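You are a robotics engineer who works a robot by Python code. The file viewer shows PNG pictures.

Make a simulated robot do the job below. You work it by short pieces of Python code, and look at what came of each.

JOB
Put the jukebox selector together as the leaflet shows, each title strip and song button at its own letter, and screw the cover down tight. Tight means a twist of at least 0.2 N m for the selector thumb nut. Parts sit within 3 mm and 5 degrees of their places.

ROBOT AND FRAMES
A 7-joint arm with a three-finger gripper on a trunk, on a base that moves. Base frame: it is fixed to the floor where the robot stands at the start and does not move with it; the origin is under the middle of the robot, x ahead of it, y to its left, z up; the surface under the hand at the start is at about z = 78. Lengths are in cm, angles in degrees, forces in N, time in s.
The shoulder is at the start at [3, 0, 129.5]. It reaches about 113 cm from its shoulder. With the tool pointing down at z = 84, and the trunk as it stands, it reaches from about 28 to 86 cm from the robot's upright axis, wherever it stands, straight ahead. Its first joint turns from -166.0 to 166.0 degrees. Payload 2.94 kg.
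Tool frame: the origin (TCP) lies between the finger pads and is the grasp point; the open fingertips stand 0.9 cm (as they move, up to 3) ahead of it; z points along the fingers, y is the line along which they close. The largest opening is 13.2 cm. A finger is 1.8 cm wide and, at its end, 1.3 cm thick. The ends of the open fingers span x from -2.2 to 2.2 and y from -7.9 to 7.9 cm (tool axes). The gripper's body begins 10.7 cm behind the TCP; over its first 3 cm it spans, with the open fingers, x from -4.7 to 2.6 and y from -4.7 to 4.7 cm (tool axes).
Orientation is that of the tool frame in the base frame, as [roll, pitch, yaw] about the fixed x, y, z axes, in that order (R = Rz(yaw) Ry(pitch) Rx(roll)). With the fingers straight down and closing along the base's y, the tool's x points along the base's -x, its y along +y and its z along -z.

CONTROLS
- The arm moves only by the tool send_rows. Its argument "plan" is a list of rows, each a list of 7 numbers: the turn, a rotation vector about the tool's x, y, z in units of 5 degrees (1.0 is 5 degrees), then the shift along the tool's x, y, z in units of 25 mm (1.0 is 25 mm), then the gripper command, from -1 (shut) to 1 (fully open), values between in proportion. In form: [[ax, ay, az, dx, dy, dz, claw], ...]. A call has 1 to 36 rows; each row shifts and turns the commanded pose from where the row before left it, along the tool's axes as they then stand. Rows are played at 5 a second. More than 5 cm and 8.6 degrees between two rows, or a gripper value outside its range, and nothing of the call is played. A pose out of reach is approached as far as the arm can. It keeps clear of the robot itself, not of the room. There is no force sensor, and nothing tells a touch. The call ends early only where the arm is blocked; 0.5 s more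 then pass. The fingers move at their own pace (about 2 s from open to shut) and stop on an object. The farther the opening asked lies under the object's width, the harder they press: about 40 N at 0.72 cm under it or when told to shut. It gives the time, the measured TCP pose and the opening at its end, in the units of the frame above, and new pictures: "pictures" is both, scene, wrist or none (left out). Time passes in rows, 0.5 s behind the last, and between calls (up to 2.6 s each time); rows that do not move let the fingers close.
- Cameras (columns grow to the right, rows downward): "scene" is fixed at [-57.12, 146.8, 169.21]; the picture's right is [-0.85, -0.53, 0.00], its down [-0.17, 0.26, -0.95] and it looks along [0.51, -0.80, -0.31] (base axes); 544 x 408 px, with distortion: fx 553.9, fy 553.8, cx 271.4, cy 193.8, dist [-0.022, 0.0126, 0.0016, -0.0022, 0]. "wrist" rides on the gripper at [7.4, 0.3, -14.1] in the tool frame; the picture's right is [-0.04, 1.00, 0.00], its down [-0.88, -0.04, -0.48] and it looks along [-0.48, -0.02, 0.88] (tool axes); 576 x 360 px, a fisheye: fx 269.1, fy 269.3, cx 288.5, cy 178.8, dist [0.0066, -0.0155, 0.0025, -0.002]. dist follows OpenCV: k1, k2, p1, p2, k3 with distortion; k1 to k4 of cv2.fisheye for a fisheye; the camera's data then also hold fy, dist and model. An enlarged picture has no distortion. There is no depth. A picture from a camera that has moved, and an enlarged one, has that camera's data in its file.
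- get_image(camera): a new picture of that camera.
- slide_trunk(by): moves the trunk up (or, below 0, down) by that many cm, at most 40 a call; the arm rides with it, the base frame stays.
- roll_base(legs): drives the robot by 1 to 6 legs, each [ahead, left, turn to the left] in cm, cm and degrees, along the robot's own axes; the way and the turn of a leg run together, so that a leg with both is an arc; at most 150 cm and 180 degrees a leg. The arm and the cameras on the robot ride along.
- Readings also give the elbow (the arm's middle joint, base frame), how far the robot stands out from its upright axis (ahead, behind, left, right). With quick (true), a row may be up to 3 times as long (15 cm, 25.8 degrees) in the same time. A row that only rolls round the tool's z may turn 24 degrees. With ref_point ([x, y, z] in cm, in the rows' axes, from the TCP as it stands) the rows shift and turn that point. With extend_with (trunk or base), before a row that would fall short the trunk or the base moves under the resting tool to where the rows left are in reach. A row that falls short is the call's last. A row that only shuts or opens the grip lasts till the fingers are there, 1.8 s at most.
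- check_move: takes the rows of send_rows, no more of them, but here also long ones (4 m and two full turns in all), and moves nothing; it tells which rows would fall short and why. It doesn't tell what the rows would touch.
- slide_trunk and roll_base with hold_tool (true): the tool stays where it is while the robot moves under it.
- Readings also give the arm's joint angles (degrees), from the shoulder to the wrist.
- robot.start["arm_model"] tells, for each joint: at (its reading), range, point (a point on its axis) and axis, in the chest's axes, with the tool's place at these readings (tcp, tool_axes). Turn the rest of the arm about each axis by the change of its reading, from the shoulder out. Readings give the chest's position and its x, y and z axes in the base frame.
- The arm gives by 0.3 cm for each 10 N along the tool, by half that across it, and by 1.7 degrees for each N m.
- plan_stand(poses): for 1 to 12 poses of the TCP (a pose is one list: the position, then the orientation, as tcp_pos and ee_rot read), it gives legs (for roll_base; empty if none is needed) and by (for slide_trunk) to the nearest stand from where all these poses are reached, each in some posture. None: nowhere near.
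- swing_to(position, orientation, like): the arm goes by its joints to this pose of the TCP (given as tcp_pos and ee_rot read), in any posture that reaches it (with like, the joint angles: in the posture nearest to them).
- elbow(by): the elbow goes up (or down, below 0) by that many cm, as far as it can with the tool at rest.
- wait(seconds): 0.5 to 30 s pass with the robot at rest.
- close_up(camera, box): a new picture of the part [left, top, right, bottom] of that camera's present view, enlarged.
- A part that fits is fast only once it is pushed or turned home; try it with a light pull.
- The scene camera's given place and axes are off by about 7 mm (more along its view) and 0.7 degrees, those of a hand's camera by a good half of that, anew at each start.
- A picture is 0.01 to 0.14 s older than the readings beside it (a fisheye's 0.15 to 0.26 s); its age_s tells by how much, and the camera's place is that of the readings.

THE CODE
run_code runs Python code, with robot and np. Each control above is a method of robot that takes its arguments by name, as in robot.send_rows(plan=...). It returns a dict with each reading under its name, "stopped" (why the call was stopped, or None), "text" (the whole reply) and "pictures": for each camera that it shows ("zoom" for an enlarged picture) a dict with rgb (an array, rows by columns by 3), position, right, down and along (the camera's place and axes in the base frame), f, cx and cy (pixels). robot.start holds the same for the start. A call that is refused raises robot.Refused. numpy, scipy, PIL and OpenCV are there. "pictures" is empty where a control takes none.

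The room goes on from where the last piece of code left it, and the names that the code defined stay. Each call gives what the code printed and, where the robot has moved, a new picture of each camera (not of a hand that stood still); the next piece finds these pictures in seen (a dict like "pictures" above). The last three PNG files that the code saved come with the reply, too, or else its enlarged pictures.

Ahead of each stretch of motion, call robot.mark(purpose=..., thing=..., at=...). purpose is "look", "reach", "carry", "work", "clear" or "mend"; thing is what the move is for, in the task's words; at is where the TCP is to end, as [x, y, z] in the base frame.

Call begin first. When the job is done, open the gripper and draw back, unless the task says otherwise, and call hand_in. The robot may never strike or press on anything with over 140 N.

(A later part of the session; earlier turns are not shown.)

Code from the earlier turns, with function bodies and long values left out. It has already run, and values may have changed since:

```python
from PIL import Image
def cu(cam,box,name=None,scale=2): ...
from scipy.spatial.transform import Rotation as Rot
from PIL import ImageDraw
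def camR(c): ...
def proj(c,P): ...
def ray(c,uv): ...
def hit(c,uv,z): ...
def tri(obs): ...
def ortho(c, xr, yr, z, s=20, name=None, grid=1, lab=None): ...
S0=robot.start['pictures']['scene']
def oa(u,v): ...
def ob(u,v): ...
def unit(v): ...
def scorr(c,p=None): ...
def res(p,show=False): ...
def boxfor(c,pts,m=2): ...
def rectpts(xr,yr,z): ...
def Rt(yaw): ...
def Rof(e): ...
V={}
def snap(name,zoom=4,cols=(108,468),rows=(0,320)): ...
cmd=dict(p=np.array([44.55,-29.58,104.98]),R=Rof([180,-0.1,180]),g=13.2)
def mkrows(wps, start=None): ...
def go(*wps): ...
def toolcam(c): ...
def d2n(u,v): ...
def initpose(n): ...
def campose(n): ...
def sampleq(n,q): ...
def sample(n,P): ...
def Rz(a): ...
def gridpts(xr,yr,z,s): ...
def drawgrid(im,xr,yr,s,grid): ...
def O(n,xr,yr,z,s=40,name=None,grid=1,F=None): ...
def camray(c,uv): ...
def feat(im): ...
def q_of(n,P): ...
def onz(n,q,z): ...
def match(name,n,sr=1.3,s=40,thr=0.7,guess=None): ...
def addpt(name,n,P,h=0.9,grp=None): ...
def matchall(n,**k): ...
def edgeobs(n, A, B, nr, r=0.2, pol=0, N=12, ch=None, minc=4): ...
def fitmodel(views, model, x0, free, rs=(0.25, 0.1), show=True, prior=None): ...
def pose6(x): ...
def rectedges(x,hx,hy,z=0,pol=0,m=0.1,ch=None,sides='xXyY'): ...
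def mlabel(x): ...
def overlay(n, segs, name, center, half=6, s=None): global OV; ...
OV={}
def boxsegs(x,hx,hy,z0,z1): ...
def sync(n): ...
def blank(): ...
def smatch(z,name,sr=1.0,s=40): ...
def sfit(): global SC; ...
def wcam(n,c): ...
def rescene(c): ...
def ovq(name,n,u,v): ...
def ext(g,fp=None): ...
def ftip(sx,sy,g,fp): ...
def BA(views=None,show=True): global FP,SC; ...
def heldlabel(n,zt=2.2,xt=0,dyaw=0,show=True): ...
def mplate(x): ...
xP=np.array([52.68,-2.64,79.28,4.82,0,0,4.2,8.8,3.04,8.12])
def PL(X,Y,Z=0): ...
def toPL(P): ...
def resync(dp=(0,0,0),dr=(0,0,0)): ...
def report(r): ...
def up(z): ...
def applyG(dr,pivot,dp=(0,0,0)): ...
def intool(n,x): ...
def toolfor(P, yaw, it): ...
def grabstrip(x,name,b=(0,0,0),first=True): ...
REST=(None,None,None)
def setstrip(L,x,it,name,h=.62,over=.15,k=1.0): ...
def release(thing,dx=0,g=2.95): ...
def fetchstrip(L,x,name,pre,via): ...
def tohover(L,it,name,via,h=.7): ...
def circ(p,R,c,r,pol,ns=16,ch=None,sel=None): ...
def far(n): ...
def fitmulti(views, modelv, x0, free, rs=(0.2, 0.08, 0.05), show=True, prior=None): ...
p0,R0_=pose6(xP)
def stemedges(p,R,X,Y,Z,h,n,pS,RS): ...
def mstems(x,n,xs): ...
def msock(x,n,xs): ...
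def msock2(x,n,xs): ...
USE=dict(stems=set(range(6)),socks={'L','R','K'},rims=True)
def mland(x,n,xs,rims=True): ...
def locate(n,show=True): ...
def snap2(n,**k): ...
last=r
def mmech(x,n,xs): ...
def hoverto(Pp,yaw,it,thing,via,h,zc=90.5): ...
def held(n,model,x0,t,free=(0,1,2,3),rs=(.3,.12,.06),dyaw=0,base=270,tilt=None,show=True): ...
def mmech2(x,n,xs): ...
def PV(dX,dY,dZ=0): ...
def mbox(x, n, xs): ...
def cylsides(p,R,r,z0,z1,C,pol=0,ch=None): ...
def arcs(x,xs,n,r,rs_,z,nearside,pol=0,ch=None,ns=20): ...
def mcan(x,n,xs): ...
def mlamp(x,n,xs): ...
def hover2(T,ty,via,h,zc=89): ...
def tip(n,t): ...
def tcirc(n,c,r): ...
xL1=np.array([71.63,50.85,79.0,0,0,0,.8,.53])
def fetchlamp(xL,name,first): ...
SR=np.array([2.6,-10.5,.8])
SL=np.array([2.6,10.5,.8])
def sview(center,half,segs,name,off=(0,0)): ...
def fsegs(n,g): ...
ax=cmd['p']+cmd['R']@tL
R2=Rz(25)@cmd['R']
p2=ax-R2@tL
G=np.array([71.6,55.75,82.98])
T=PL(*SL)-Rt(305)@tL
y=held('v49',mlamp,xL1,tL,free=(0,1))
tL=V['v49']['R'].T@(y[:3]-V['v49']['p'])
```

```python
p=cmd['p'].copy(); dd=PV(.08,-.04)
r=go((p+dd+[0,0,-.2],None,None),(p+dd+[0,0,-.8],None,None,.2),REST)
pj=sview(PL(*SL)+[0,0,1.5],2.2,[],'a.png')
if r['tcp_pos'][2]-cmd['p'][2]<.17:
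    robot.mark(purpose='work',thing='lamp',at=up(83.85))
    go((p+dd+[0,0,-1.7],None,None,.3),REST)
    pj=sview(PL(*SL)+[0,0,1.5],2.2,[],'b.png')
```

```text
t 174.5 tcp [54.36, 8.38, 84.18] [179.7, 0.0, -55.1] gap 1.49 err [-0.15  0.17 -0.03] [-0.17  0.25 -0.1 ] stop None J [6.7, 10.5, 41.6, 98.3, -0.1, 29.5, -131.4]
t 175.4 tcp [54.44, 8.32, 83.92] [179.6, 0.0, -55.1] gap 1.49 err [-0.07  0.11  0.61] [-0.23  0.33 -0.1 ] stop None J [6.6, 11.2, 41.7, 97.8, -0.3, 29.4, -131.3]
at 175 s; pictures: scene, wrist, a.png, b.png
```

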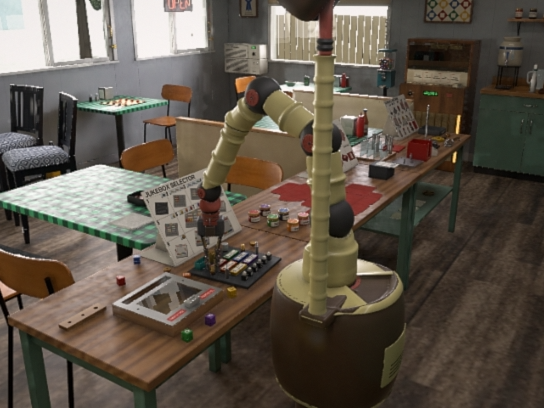

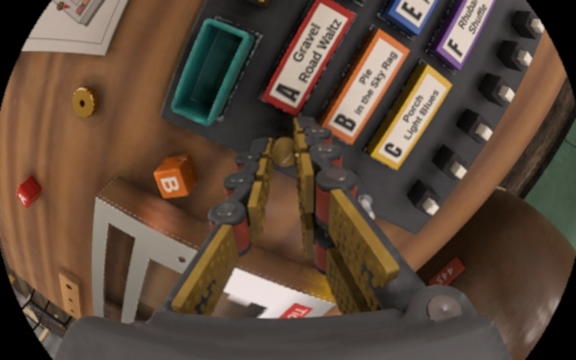

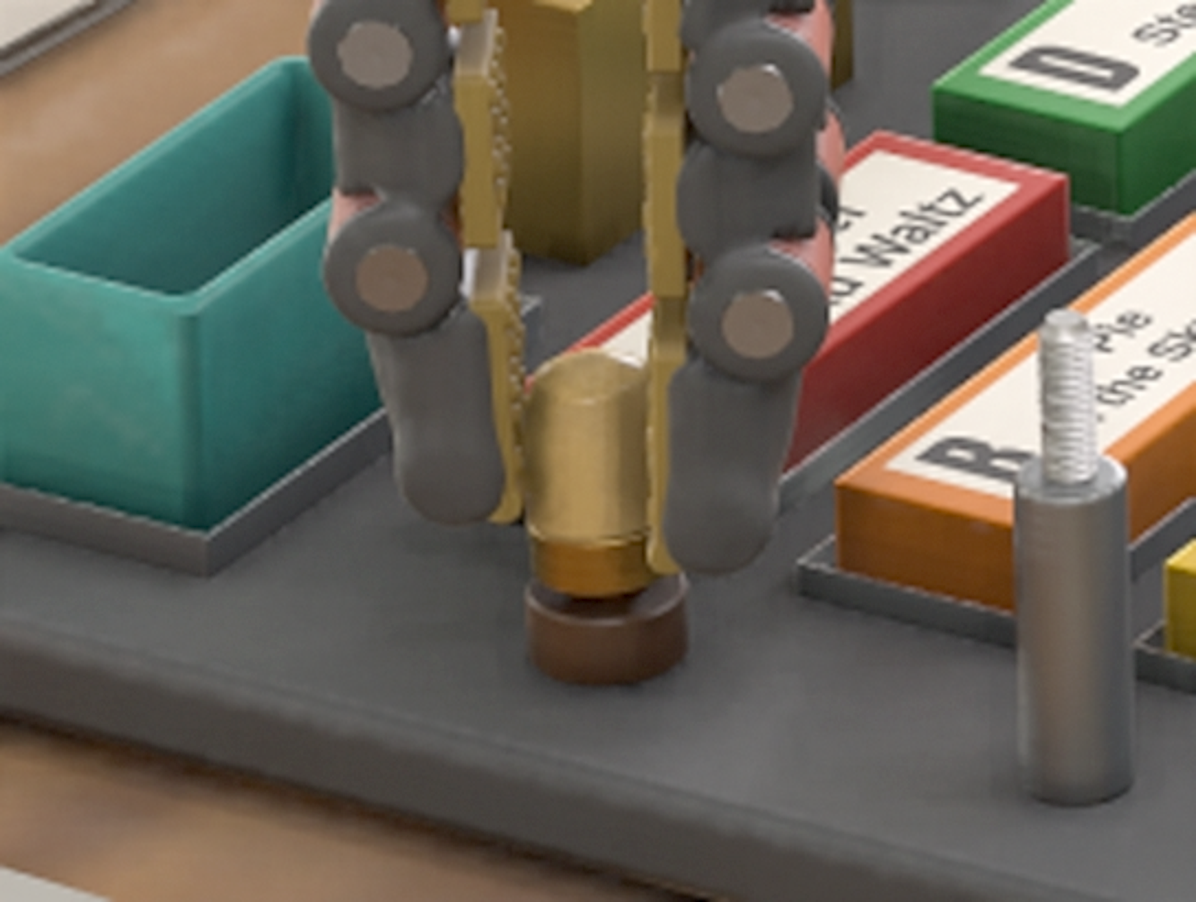

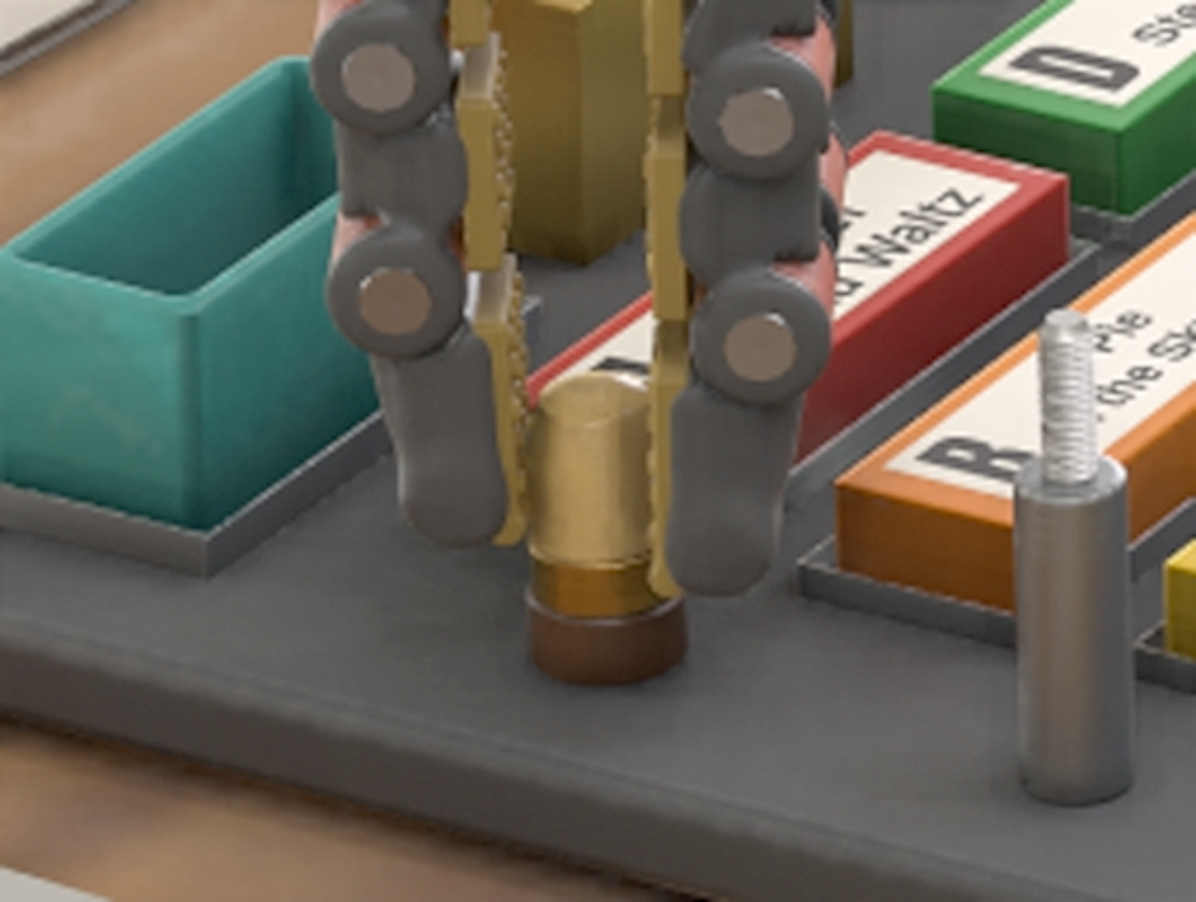

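```python
snap2('v50'); locate('v50')
def sheet(items,name,half=3.2,s=50,z=80.8):
    ims=[]
    for n,c in items:
        xr=(c[0]-half,c[0]+half); yr=(c[1]-half,c[1]+half)
        if n=='s':
            S=scorr(S0); u,v=proj(S,[*c,z]); zz=rescene(cu('scene',[u-25,v-19,u+25,v+19])); im=ortho(zz,xr,yr,z,s)
        else: im=O(n,xr,yr,z,s)
        I=drawgrid(im,xr,yr,s,1); ImageDraw.Draw(I).text((I.width-30,I.height-14),n,fill='white'); ims.append(I)
    w=ims[0].width; nc=4; out=Image.new('RGB',(w*nc,w*((len(ims)+nc-1)//nc)))
    for i,I in enumerate(ims): out.paste(I,((i%nc)*w,(i//nc)*w))
    out.save(name)
sheet([('v14',(78.5,29)),('v26',(78.5,29)),('v36',(60.6,15.3)),('v25',(60.6,15.3)),('v25',(40.5,15.5)),('v36',(40.5,15.5)),('s',(38.5,42)),('s',(38.5,31)),('v14',(85,15)),('v35',(85,15)),('s',(85,15)),('v25',(85,15))],'a.png')
```

```text
v50 cam in tool [  7.62   0.35 -14.11] [[-0.0432, 0.9991, 0.0023], [-0.8797, -0.0369, -0.4742], [-0.4736, -0.0225, 0.8804]] 9 6.1
fit [52.714, -2.538, 79.302, 4.821, 0.0, 0.0] n 222 inl 208 med 0.005
tcp - cmd [-0.04 -0.1   0.59] [-0.24  0.22 -0.08]
at 175 s; pictures: a.png
```

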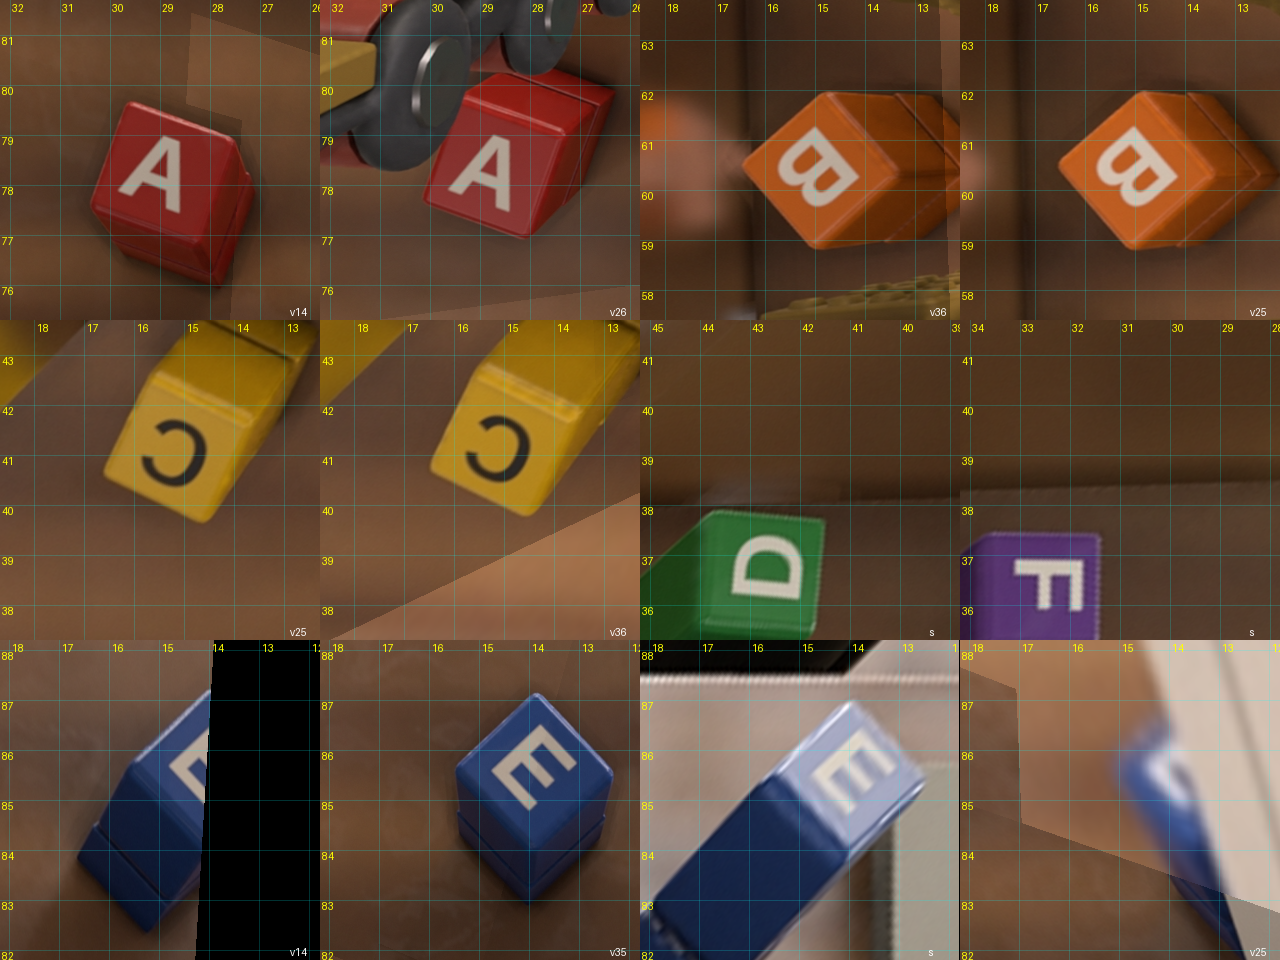

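```python
def mbut(x,n,xs,skip=''):
    p,R=pose6(x); pS,RS=pose6(xs); C=campose(n)[0]; E=[]
    for k,u in zip('XxYy',[(1,0,0),(-1,0,0),(0,1,0),(0,-1,0)]):
        if k in skip: continue
        near=(C-pS)@(RS@np.array(u))>xs[6]
        E+=rectedges(x,x[6],x[6],-x[7] if near else -.08,0,m=.3,sides=k)
    return E
BT={}
BT['A']=fitmulti(['v14','v15','v26','v31','v35'],mbut,[78.25,28.8,80.85,-19,0,0,1.2,2.9],[0,1,2,3,6,7],rs=(.25,.12,.06))
BT['B']=fitmulti(['v25','v36','v37','v49','v50','v32','v16'],mbut,[60.45,14.95,80.85,-137,0,0,1.2,2.9],[0,1,2,3,6,7],rs=(.25,.12,.06))
BT['C']=fitmulti(['v25','v36','v37'],mbut,[41.2,15.1,80.85,154,0,0,*BT['B'][6:]],[0,1,3],rs=(.25,.12,.06))
BT['E']=fitmulti(['v35','v31'],mbut,[85.6,14.05,80.85,-46,0,0,*BT['B'][6:]],[0,1,3],rs=(.25,.12,.06))
overlay('v36',mbut(BT['B'],'v36',BT['B']),'a.png',BT['B'][:3],3.5)
O('v25',(36,70),(12,48),82,30,'b.png',2)
overlay('v25',[],'c.png',np.array([77,8.5,90]),16)
```

```text
fit [78.295, 29.012, 80.747, -19.841, 0.0, 0.0, 1.09, 3.209] n 87 inl 63 med 0.013
fit [60.4, 15.096, 80.672, -138.902, 0.0, 0.0, 1.172, 2.82] n 157 inl 132 med 0.011
fit [41.227, 15.057, 80.85, 154.425, 0.0, 0.0, 1.172, 2.82] n 53 inl 35 med 0.013
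fit [85.598, 13.919, 80.85, -46.609, 0.0, 0.0, 1.172, 2.82] n 33 inl 26 med 0.005
at 175 s; pictures: a.png, b.png, c.png
```

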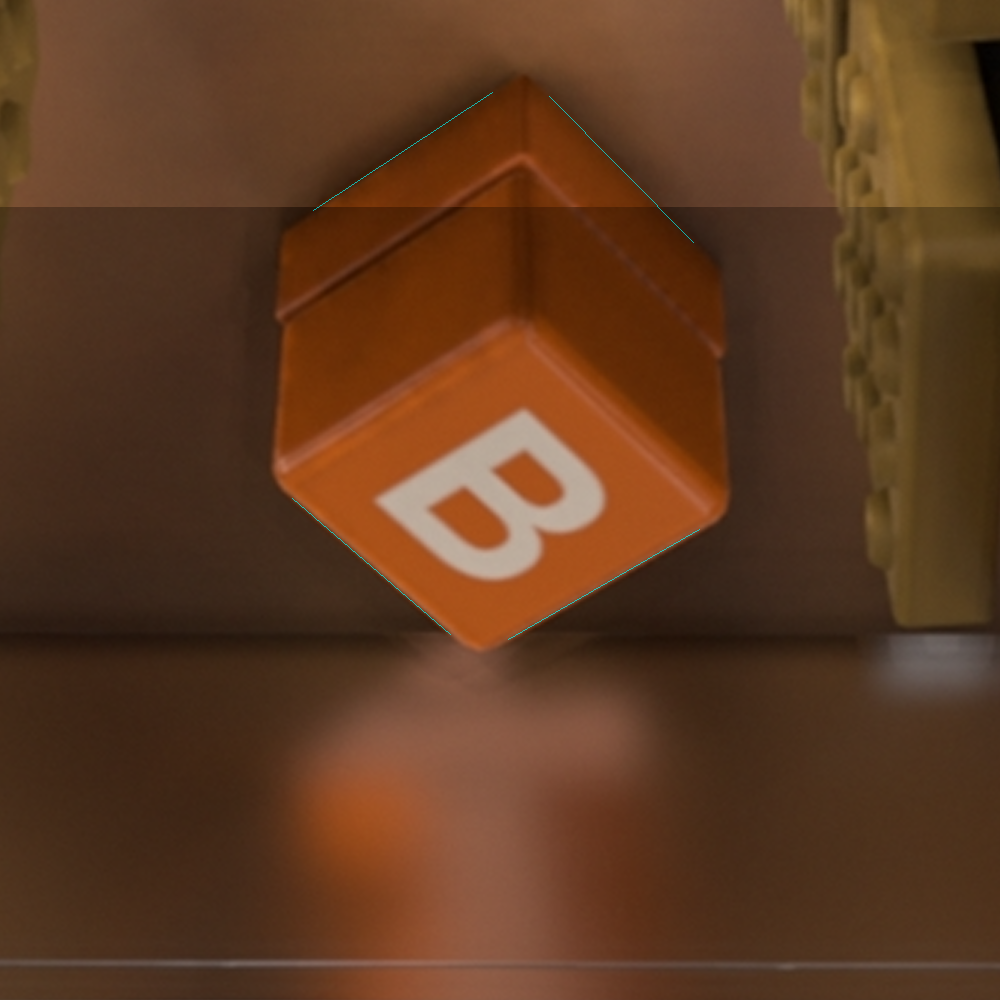

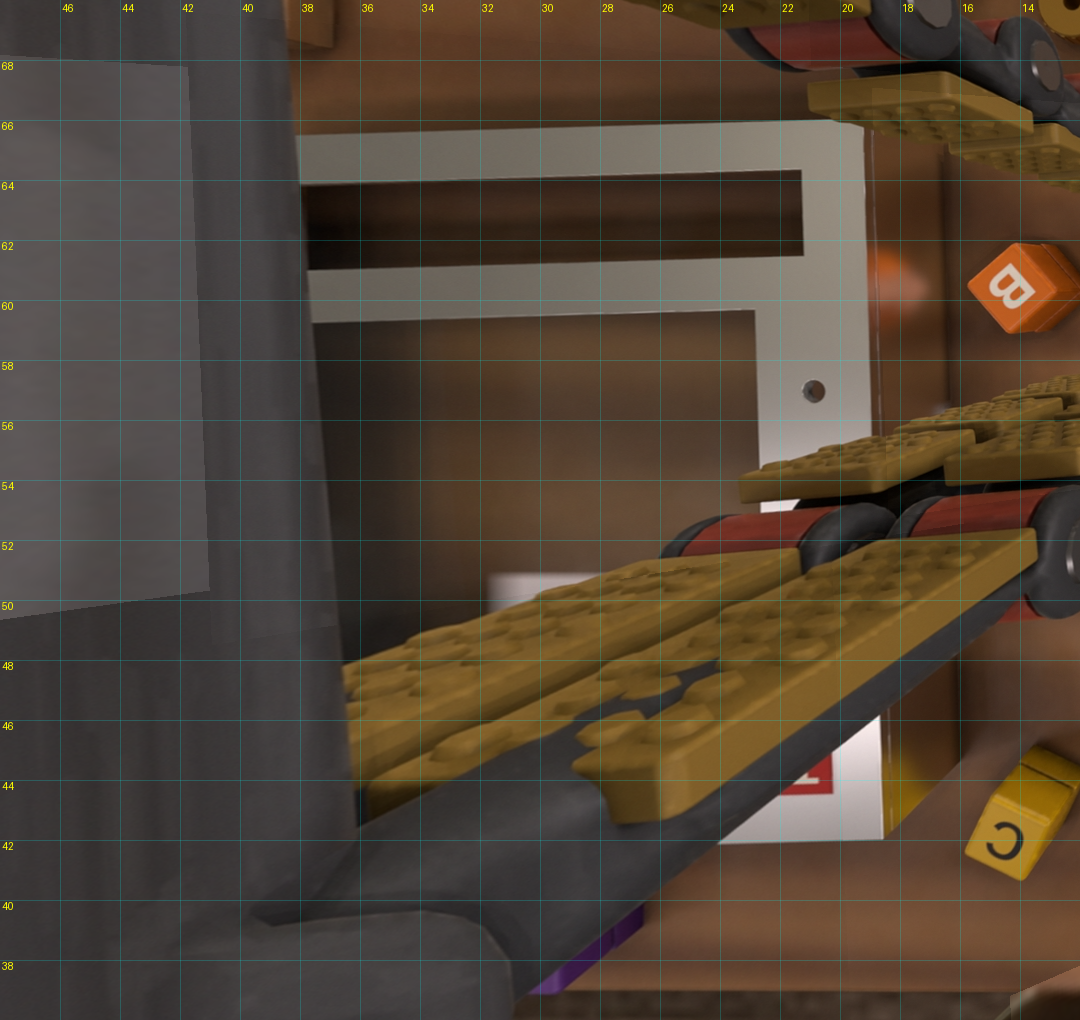

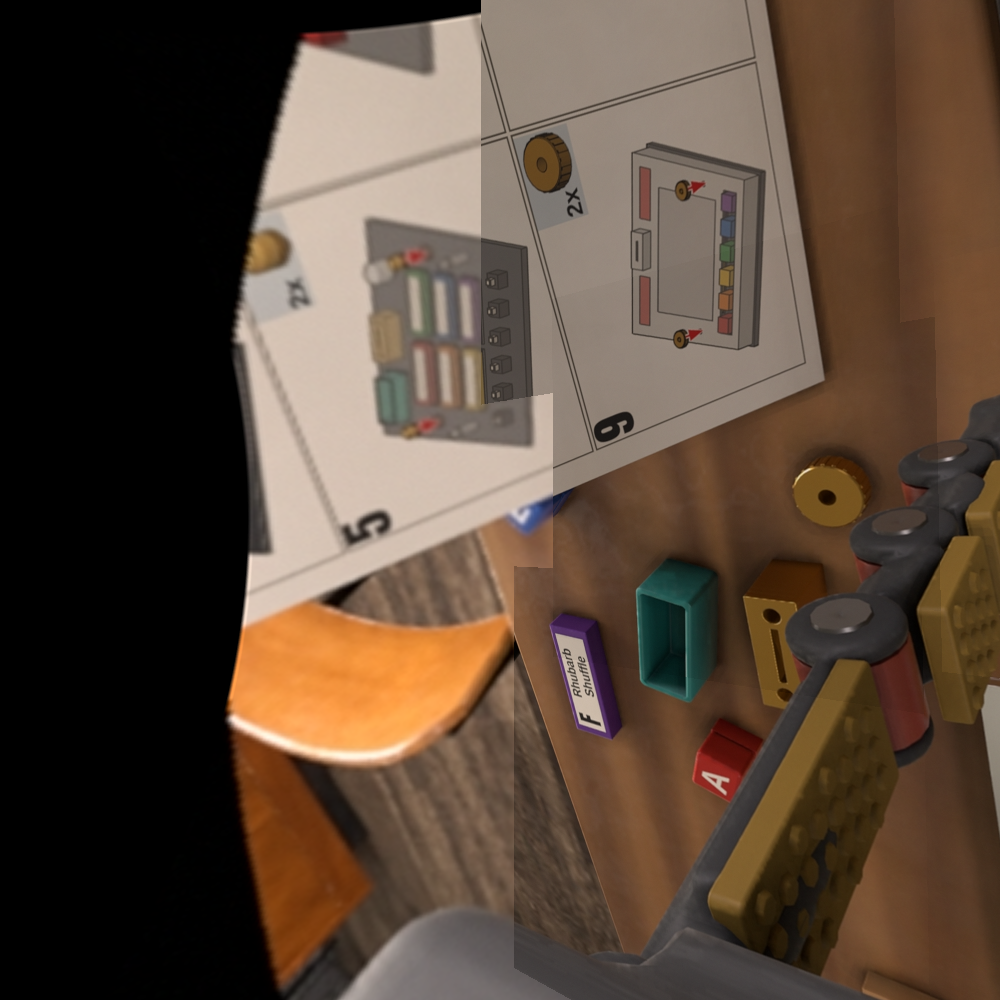

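```python
C,d=OV['c.png'](824,380); Pb=C+d*(78.1-C[2])/d[2]; print('leaflet corner',Pb)
C,d=OV['c.png'](245,622); print(C+d*(Pb[1]-C[1])/d[1]); C,d=OV['c.png'](555,490); print(C+d*(Pb[1]-C[1])/d[1])
for k,vs in (('A',['v14','v26','v31','v35']),('B',['v25','v36','v37','v49','v50']),('C',['v25','v36','v37']),('E',['v35'])):
    x0=BT[k].copy(); x0[2]=80.75; x0[6:]=1.18,2.8
    if k=='A': x0[1]=28.85
    BT[k]=fitmulti(vs,mbut,x0,[0,1,3],rs=(.15,.08,.05))
robot.mark(purpose='clear',thing='lamp',at=up(87.5))
go((cmd['p']+[0,0,.45],None,None),(cmd['p']+[0,0,.55],None,2.7),REST,(up(87.3),None,None,2))
def pickbut(k,yaw,via,name,b=(0,0,0),op=3.4):
    G=np.array([*BT[k][:2],82.5])+b
    robot.mark(purpose='reach',thing='song button '+k,at=list(G))
    go(*via,(G+[0,0,4],yaw,op,3),(G+[0,0,1.6],None,None,1.2),(G,None,None,.8),REST,(None,None,1.6))
    assert last['finger_gap']>2.0
    snap2(name); return heldbut(name,V[name]['p'][2]*.5+cmd['p'][2]*.5-80.75,'a.png')
def heldbut(n,zt,pic=None):
    x0=BT['B'].copy(); v=V[n]
    def m(x,n,xs):
        p=v['p']+v['R']@np.array([x[0],x[1],zt]); e=Rot.from_matrix(v['R']@Rt(0).T).as_euler('xyz',degrees=True)
        X=np.array([*p,e[2],e[0],e[1],1.18,2.8])
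        return rectedges(X,1.18,1.18,-2.8,0,m=.3,sides='X')+rectedges(X,1.18,1.18,-.08,0,m=.3,sides='x')
    x=fitmulti([n],m,[0,0],[0],rs=(.45,.15,.06))
    if pic: overlay(n,m(x,n,x),pic,v['p']+v['R']@np.array([0,0,zt]),4)
    return np.array([x[0],-.02,zt])
tB=pickbut('B',450+BT['B'][3],[([56,10,88],308,3.4)],'v51'); print(tB)
```

```text
leaflet corner [70.9   9.36 78.1 ]
[82.39  9.36 96.96]
[76.87  9.36 87.49]
fit [78.307, 28.808, 80.75, -20.055, 0.0, 0.0, 1.18, 2.8] n 60 inl 45 med 0.011
fit [60.393, 15.035, 80.75, -138.827, 0.0, 0.0, 1.18, 2.8] n 139 inl 112 med 0.015
fit [41.109, 15.152, 80.75, 154.819, 0.0, 0.0, 1.18, 2.8] n 71 inl 61 med 0.018
fit [85.645, 13.916, 80.75, -46.772, 0.0, 0.0, 1.18, 2.8] n 28 inl 28 med 0.003
t 176.9 tcp [54.61, 8.28, 87.18] [-179.9, 0.0, -55.0] gap 2.68 err [ 0.1   0.07 -0.12] [ 0.06 -0.08  0.  ] stop None J [6.7, 7.8, 40.0, 99.4, 0.2, 32.4, -131.7]
t 180.2 tcp [60.46, 15.08, 82.65] [179.9, -0.2, -49.0] gap 2.4 err [0.07 0.04 0.15] [-0.22 -0.06 -0.17] stop None J [-1.2, 18.4, 39.4, 89.8, -0.2, 32.1, -129.5]
v51 cam in tool [  7.71   0.3  -13.93] [[-0.0449, 0.999, -0.001], [-0.8786, -0.04, -0.4759], [-0.4755, -0.0205, 0.8795]] 9 6.1
fit [-0.232, 0.0] n 14 inl 14 med 0.011
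[-0.23 -0.02  1.79]
at 180 s; pictures: scene, wrist, a.png
```

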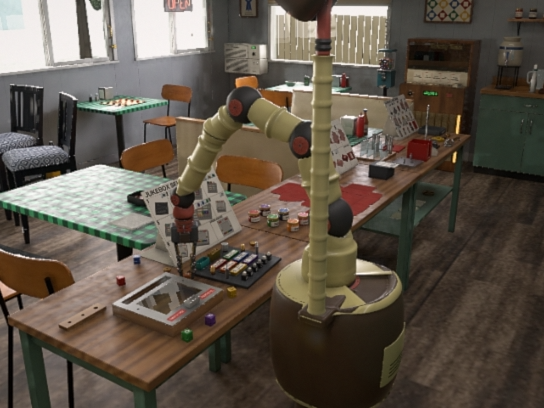

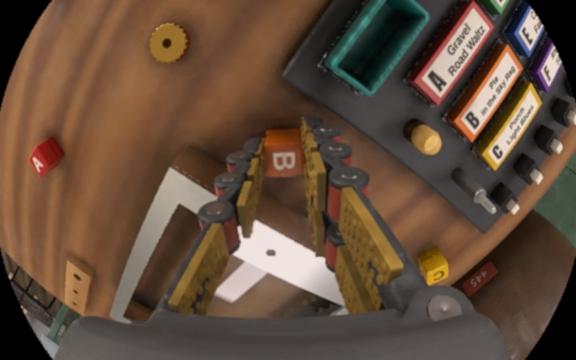

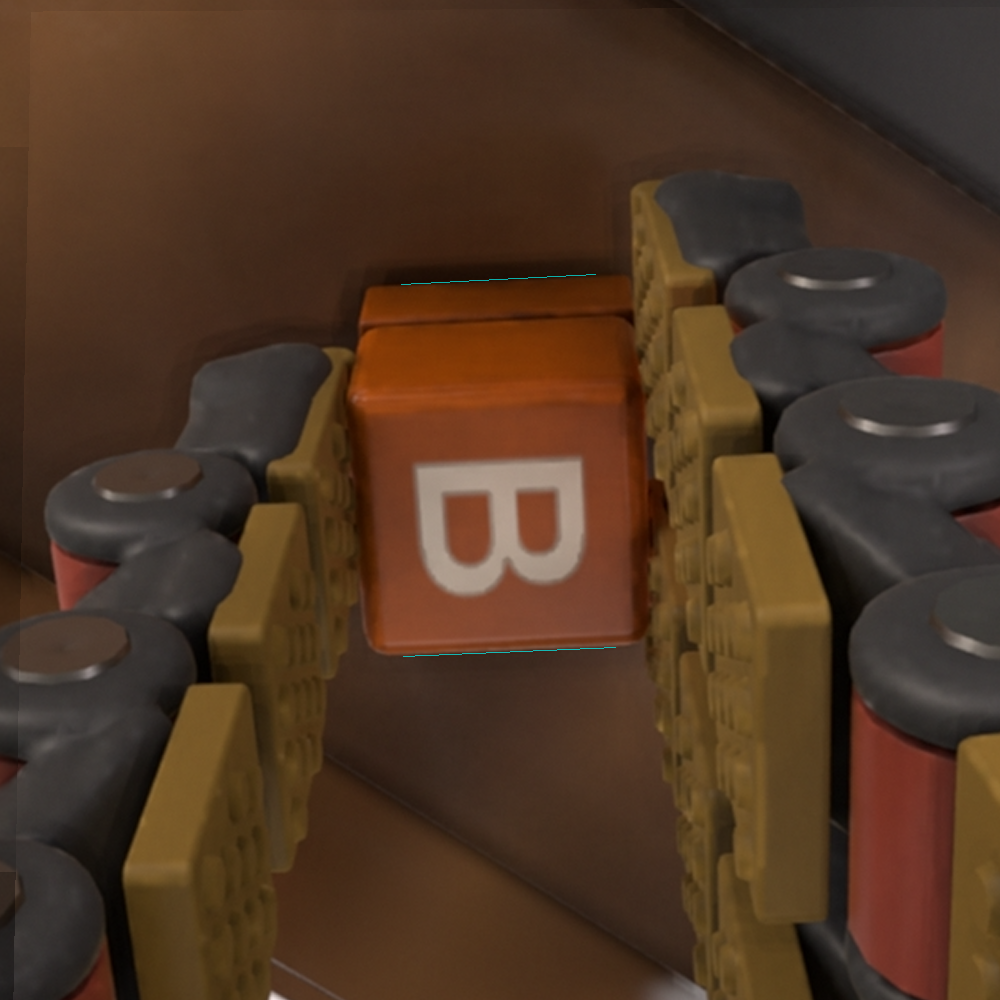

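```python
STEM={k:np.array([-9.4,(2.5-i)*3.6,2.0]) for i,k in enumerate('ABCDEF')}
def carrybut(k,t,ty,via,name,b=(0,0,0),h=1.4):
    tb=t+[0,0,2.8]; T=PL(*STEM[k])-Rt(ty)@tb+b
    robot.mark(purpose='carry',thing='song button '+k,at=list(T))
    hover2(T,ty,via,h,90.7); return lookbut(k,t,name)
def lookbut(k,t,name):
    snap2(name); USE['stems'].discard('ABCDEF'.index(k)); locate(name)
    t=heldbut(name,t[2]); tb=t+[0,0,2.8]; e=tip(name,tb)-STEM[k]; print(t,'off',e)
    v=V[name]; X=[*(v['p']+v['R']@t),np.degrees(np.arctan2(v['R'][1,0],v['R'][0,0])),0,0]
    blk=boxsegs([*PL(*STEM[k]),xP[3],0,0],.9,.9,0,-2)
    overlay(name,boxsegs(X,1.2,1.2,0,-2.8)+blk+mland(xP,name,xP),'a.png',X[:3]+np.array([1.5,0,-1]),7)
    sview(PL(*STEM[k])+[0,0,1.5],2.2,boxsegs(X,1.2,1.2,0,-2.8)+blk,'b.png'); return t,e
tB,e=carrybut('B',tB,90+xP[3],[(up(86),None,None,1.8),([59,14,90.8],285,None),([53,9,91],205,None),([47.5,5,91],135,None)],'v52')
```

```text
t 187.8 tcp [42.98, 2.23, 87.21] [-180.0, 0.1, 94.7] gap 2.4 err [ 0.12  0.05 -0.06] [-0.1  -0.01 -0.12] stop None J [17.7, -3.3, 43.7, 113.4, 0.0, 26.1, 67.7]
v52 cam in tool [  7.23   0.37 -14.1 ] [[-0.0465, 0.9989, -0.0002], [-0.8788, -0.041, -0.4755], [-0.475, -0.0219, 0.8797]] 9 6.0
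fit [52.747, -2.534, 79.376, 4.76, 0.0, 0.0] n 169 inl 163 med 0.006
tcp - cmd [ 0.08 -0.15 -0.15] [-0.07  0.   -0.14]
fit [-0.228, 0.0] n 14 inl 14 med 0.01
[-0.23 -0.02  1.79] off [ 0.07 -0.16  1.26]
at 188 s; pictures: scene, wrist, a.png, b.png
```

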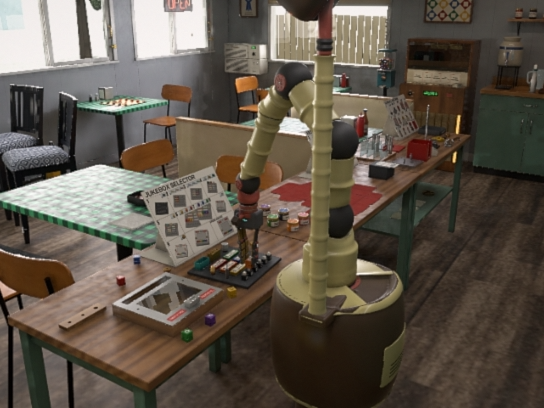

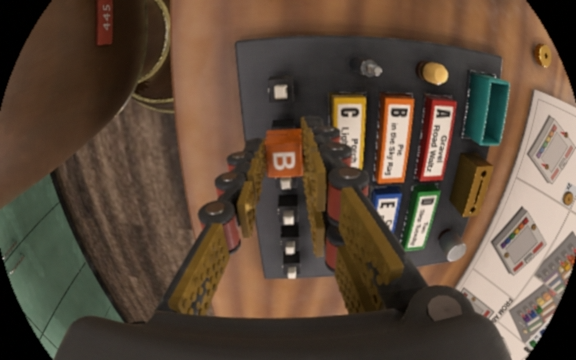

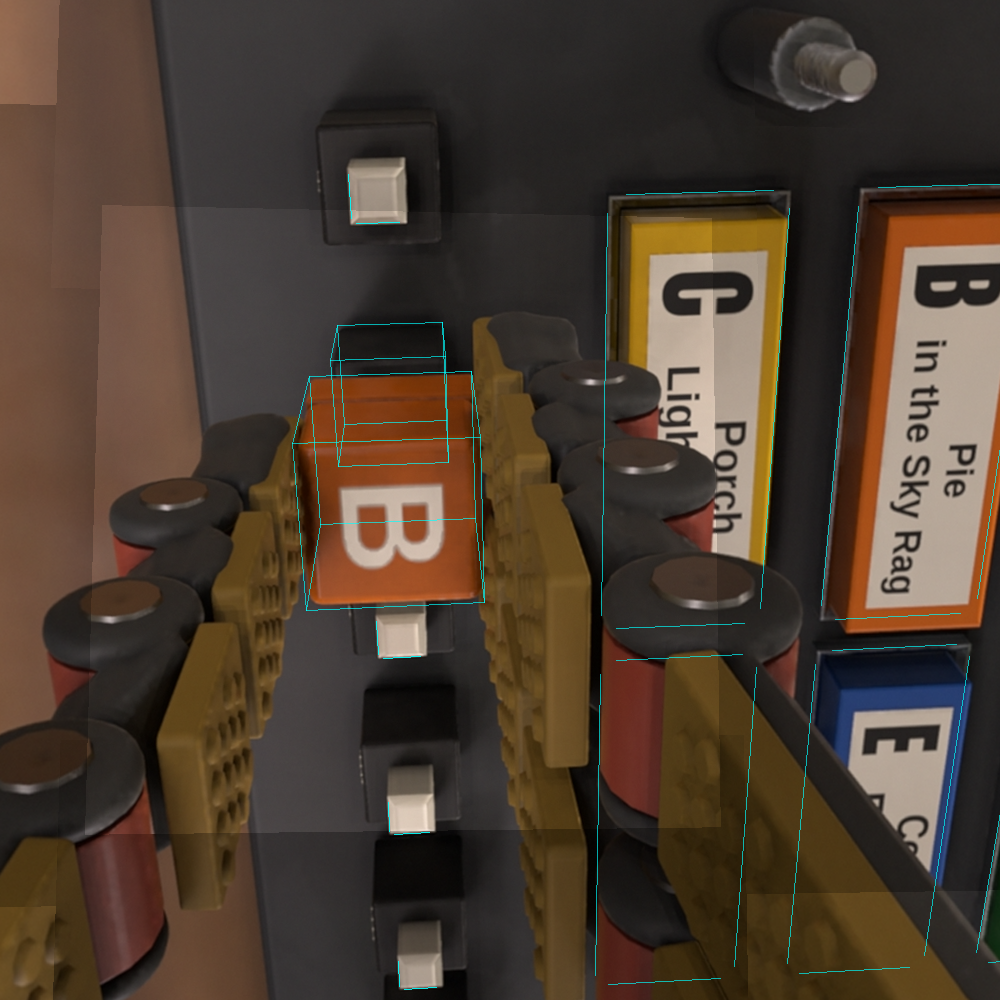

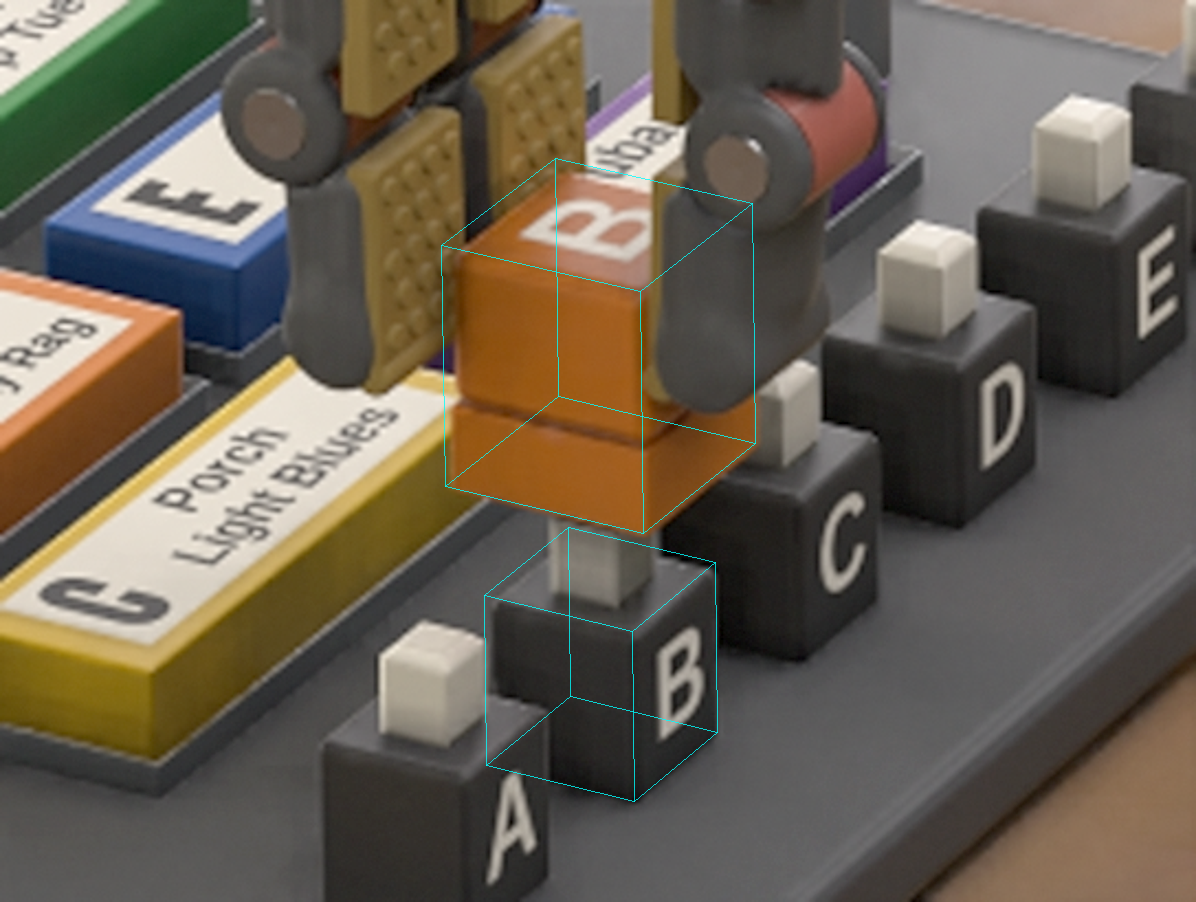

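```python
applyG((0,0,0),(50,0,85),(0,-.12,0))
def setbut(k,t,e,name,kk=.8,press=.65):
    p=cmd['p'].copy(); dd=PV(-e[0]*kk,-e[1]*kk)
    r=go((p+dd+[0,0,-.08],None,None),(p+dd+[0,0,-(e[2]-.5)],None,None,.22),REST)
    t,e1=lookbut(k,t,name+'a')
    if e1[2]>.72: print('caught'); return e1
    robot.mark(purpose='work',thing='song button '+k,at=up(cmd['p'][2]-.5))
    go((p+dd+[0,0,-e[2]-press],None,None,.3),REST)
    t,e2=lookbut(k,t,name+'b'); return e2
e=setbut('B',tB,e,'v53')
```

```text
t 189.1 tcp [42.97, 2.38, 86.44] [-180.0, 0.1, 94.7] gap 2.4 err [ 0.17  0.19 -0.07] [-0.1  -0.01 -0.12] stop None J [17.6, -2.8, 44.3, 113.3, 0.1, 25.1, 67.7]
v53a cam in tool [  7.27   0.2  -14.07] [[-0.0444, 0.999, 0.0016], [-0.8794, -0.0383, -0.4745], [-0.474, -0.0225, 0.8803]] 9 6.0
fit [52.727, -2.498, 79.141, 4.79, 0.0, 0.0] n 158 inl 155 med 0.006
tcp - cmd [ 0.06 -0.01  0.06] [-0.05  0.06 -0.11]
fit [-0.229, 0.0] n 14 inl 14 med 0.01
[-0.23 -0.02  1.79] off [-0.   -0.01  0.7 ]
t 190.2 tcp [42.75, 2.33, 86.0] [-179.9, -0.1, 94.5] gap 2.4 err [-0.05  0.14  0.64] [ 0.09  0.11 -0.32] stop None J [17.6, -2.0, 44.7, 112.8, 0.4, 24.5, 67.5]
v53b cam in tool [  7.24   0.5  -13.91] [[-0.0405, 0.9992, -0.0008], [-0.8795, -0.0361, -0.4745], [-0.4741, -0.0185, 0.8803]] 9 5.3
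fit [52.688, -2.561, 79.257, 4.771, 0.0, 0.0] n 151 inl 148 med 0.004
tcp - cmd [ 0.07 -0.01  0.57] [ 0.15  0.1  -0.18]
fit [-0.229, 0.0] n 14 inl 14 med 0.009
[-0.23 -0.02  1.79] off [-0.01  0.01  0.06]
at 190 s; pictures: scene, wrist, a.png, b.png
```

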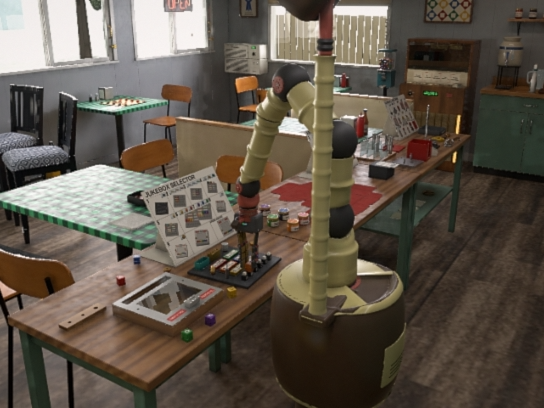

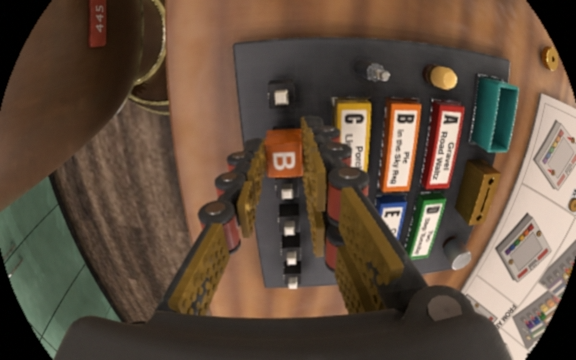

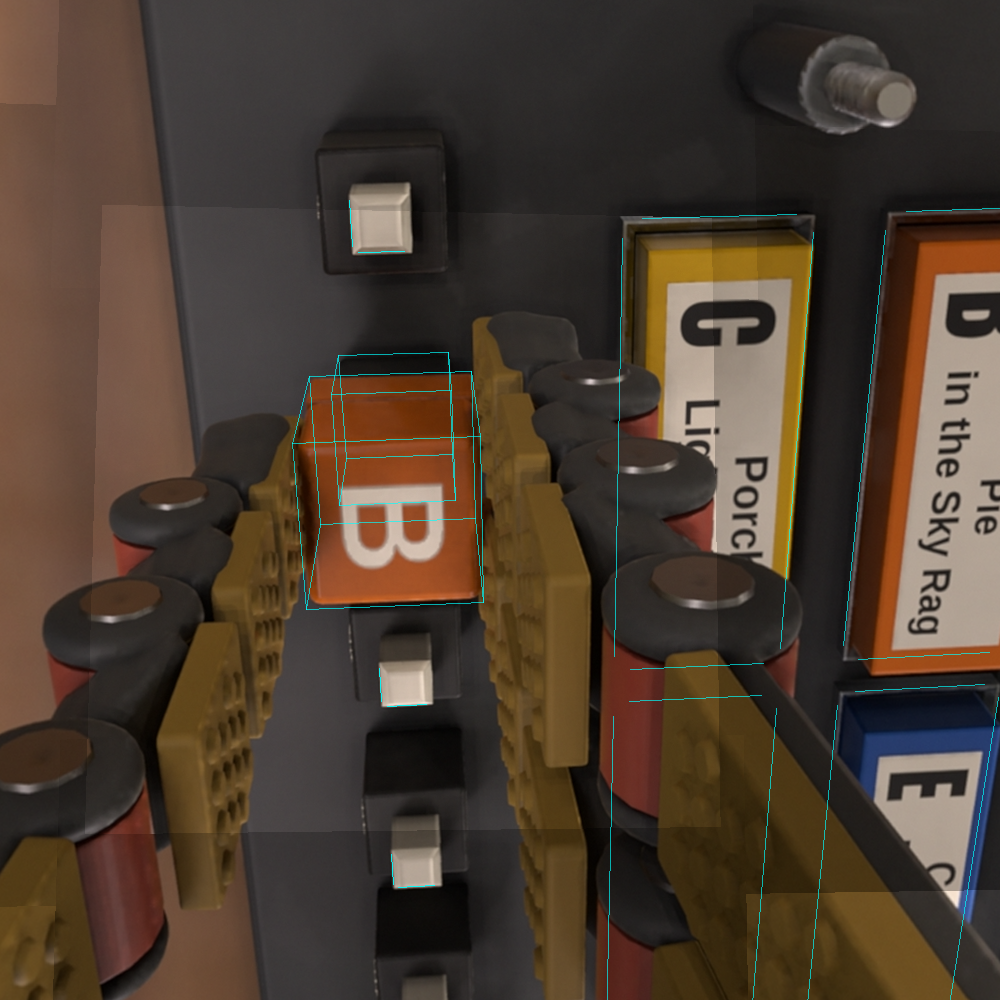

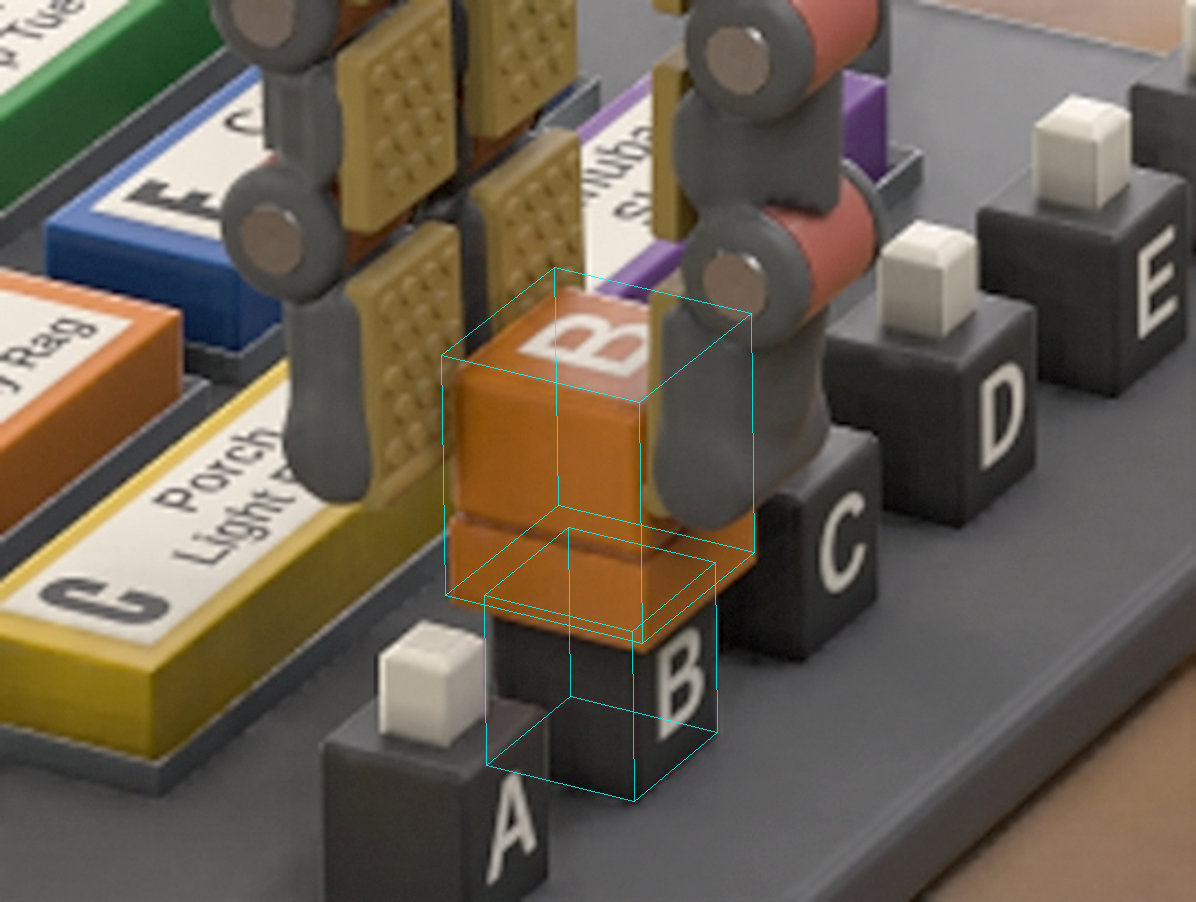

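```python
pB=cmd['p'].copy()
go((pB+[0,0,.78],None,None,.4),REST)
t,e=lookbut('B',tB,'v54')
```

```text
t 190.9 tcp [42.76, 2.34, 86.0] [-179.9, -0.2, 94.7] gap 2.4 err [-0.04  0.15 -0.14] [ 0.19  0.12 -0.12] stop None J [17.6, -2.3, 44.7, 113.1, 0.4, 24.5, 67.5]
v54 cam in tool [  7.25   0.53 -13.91] [[-0.0437, 0.999, -0.0], [-0.8787, -0.0385, -0.4758], [-0.4753, -0.0208, 0.8796]] 9 6.4
fit [52.705, -2.544, 79.263, 4.795, 0.0, 0.0] n 149 inl 142 med 0.005
tcp - cmd [ 0.06 -0.01 -0.21] [ 0.2   0.13 -0.09]
fit [-0.229, 0.0] n 14 inl 14 med 0.009
[-0.23 -0.02  1.79] off [-0.02  0.01  0.06]
at 191 s; pictures: scene, wrist, a.png, b.png
```

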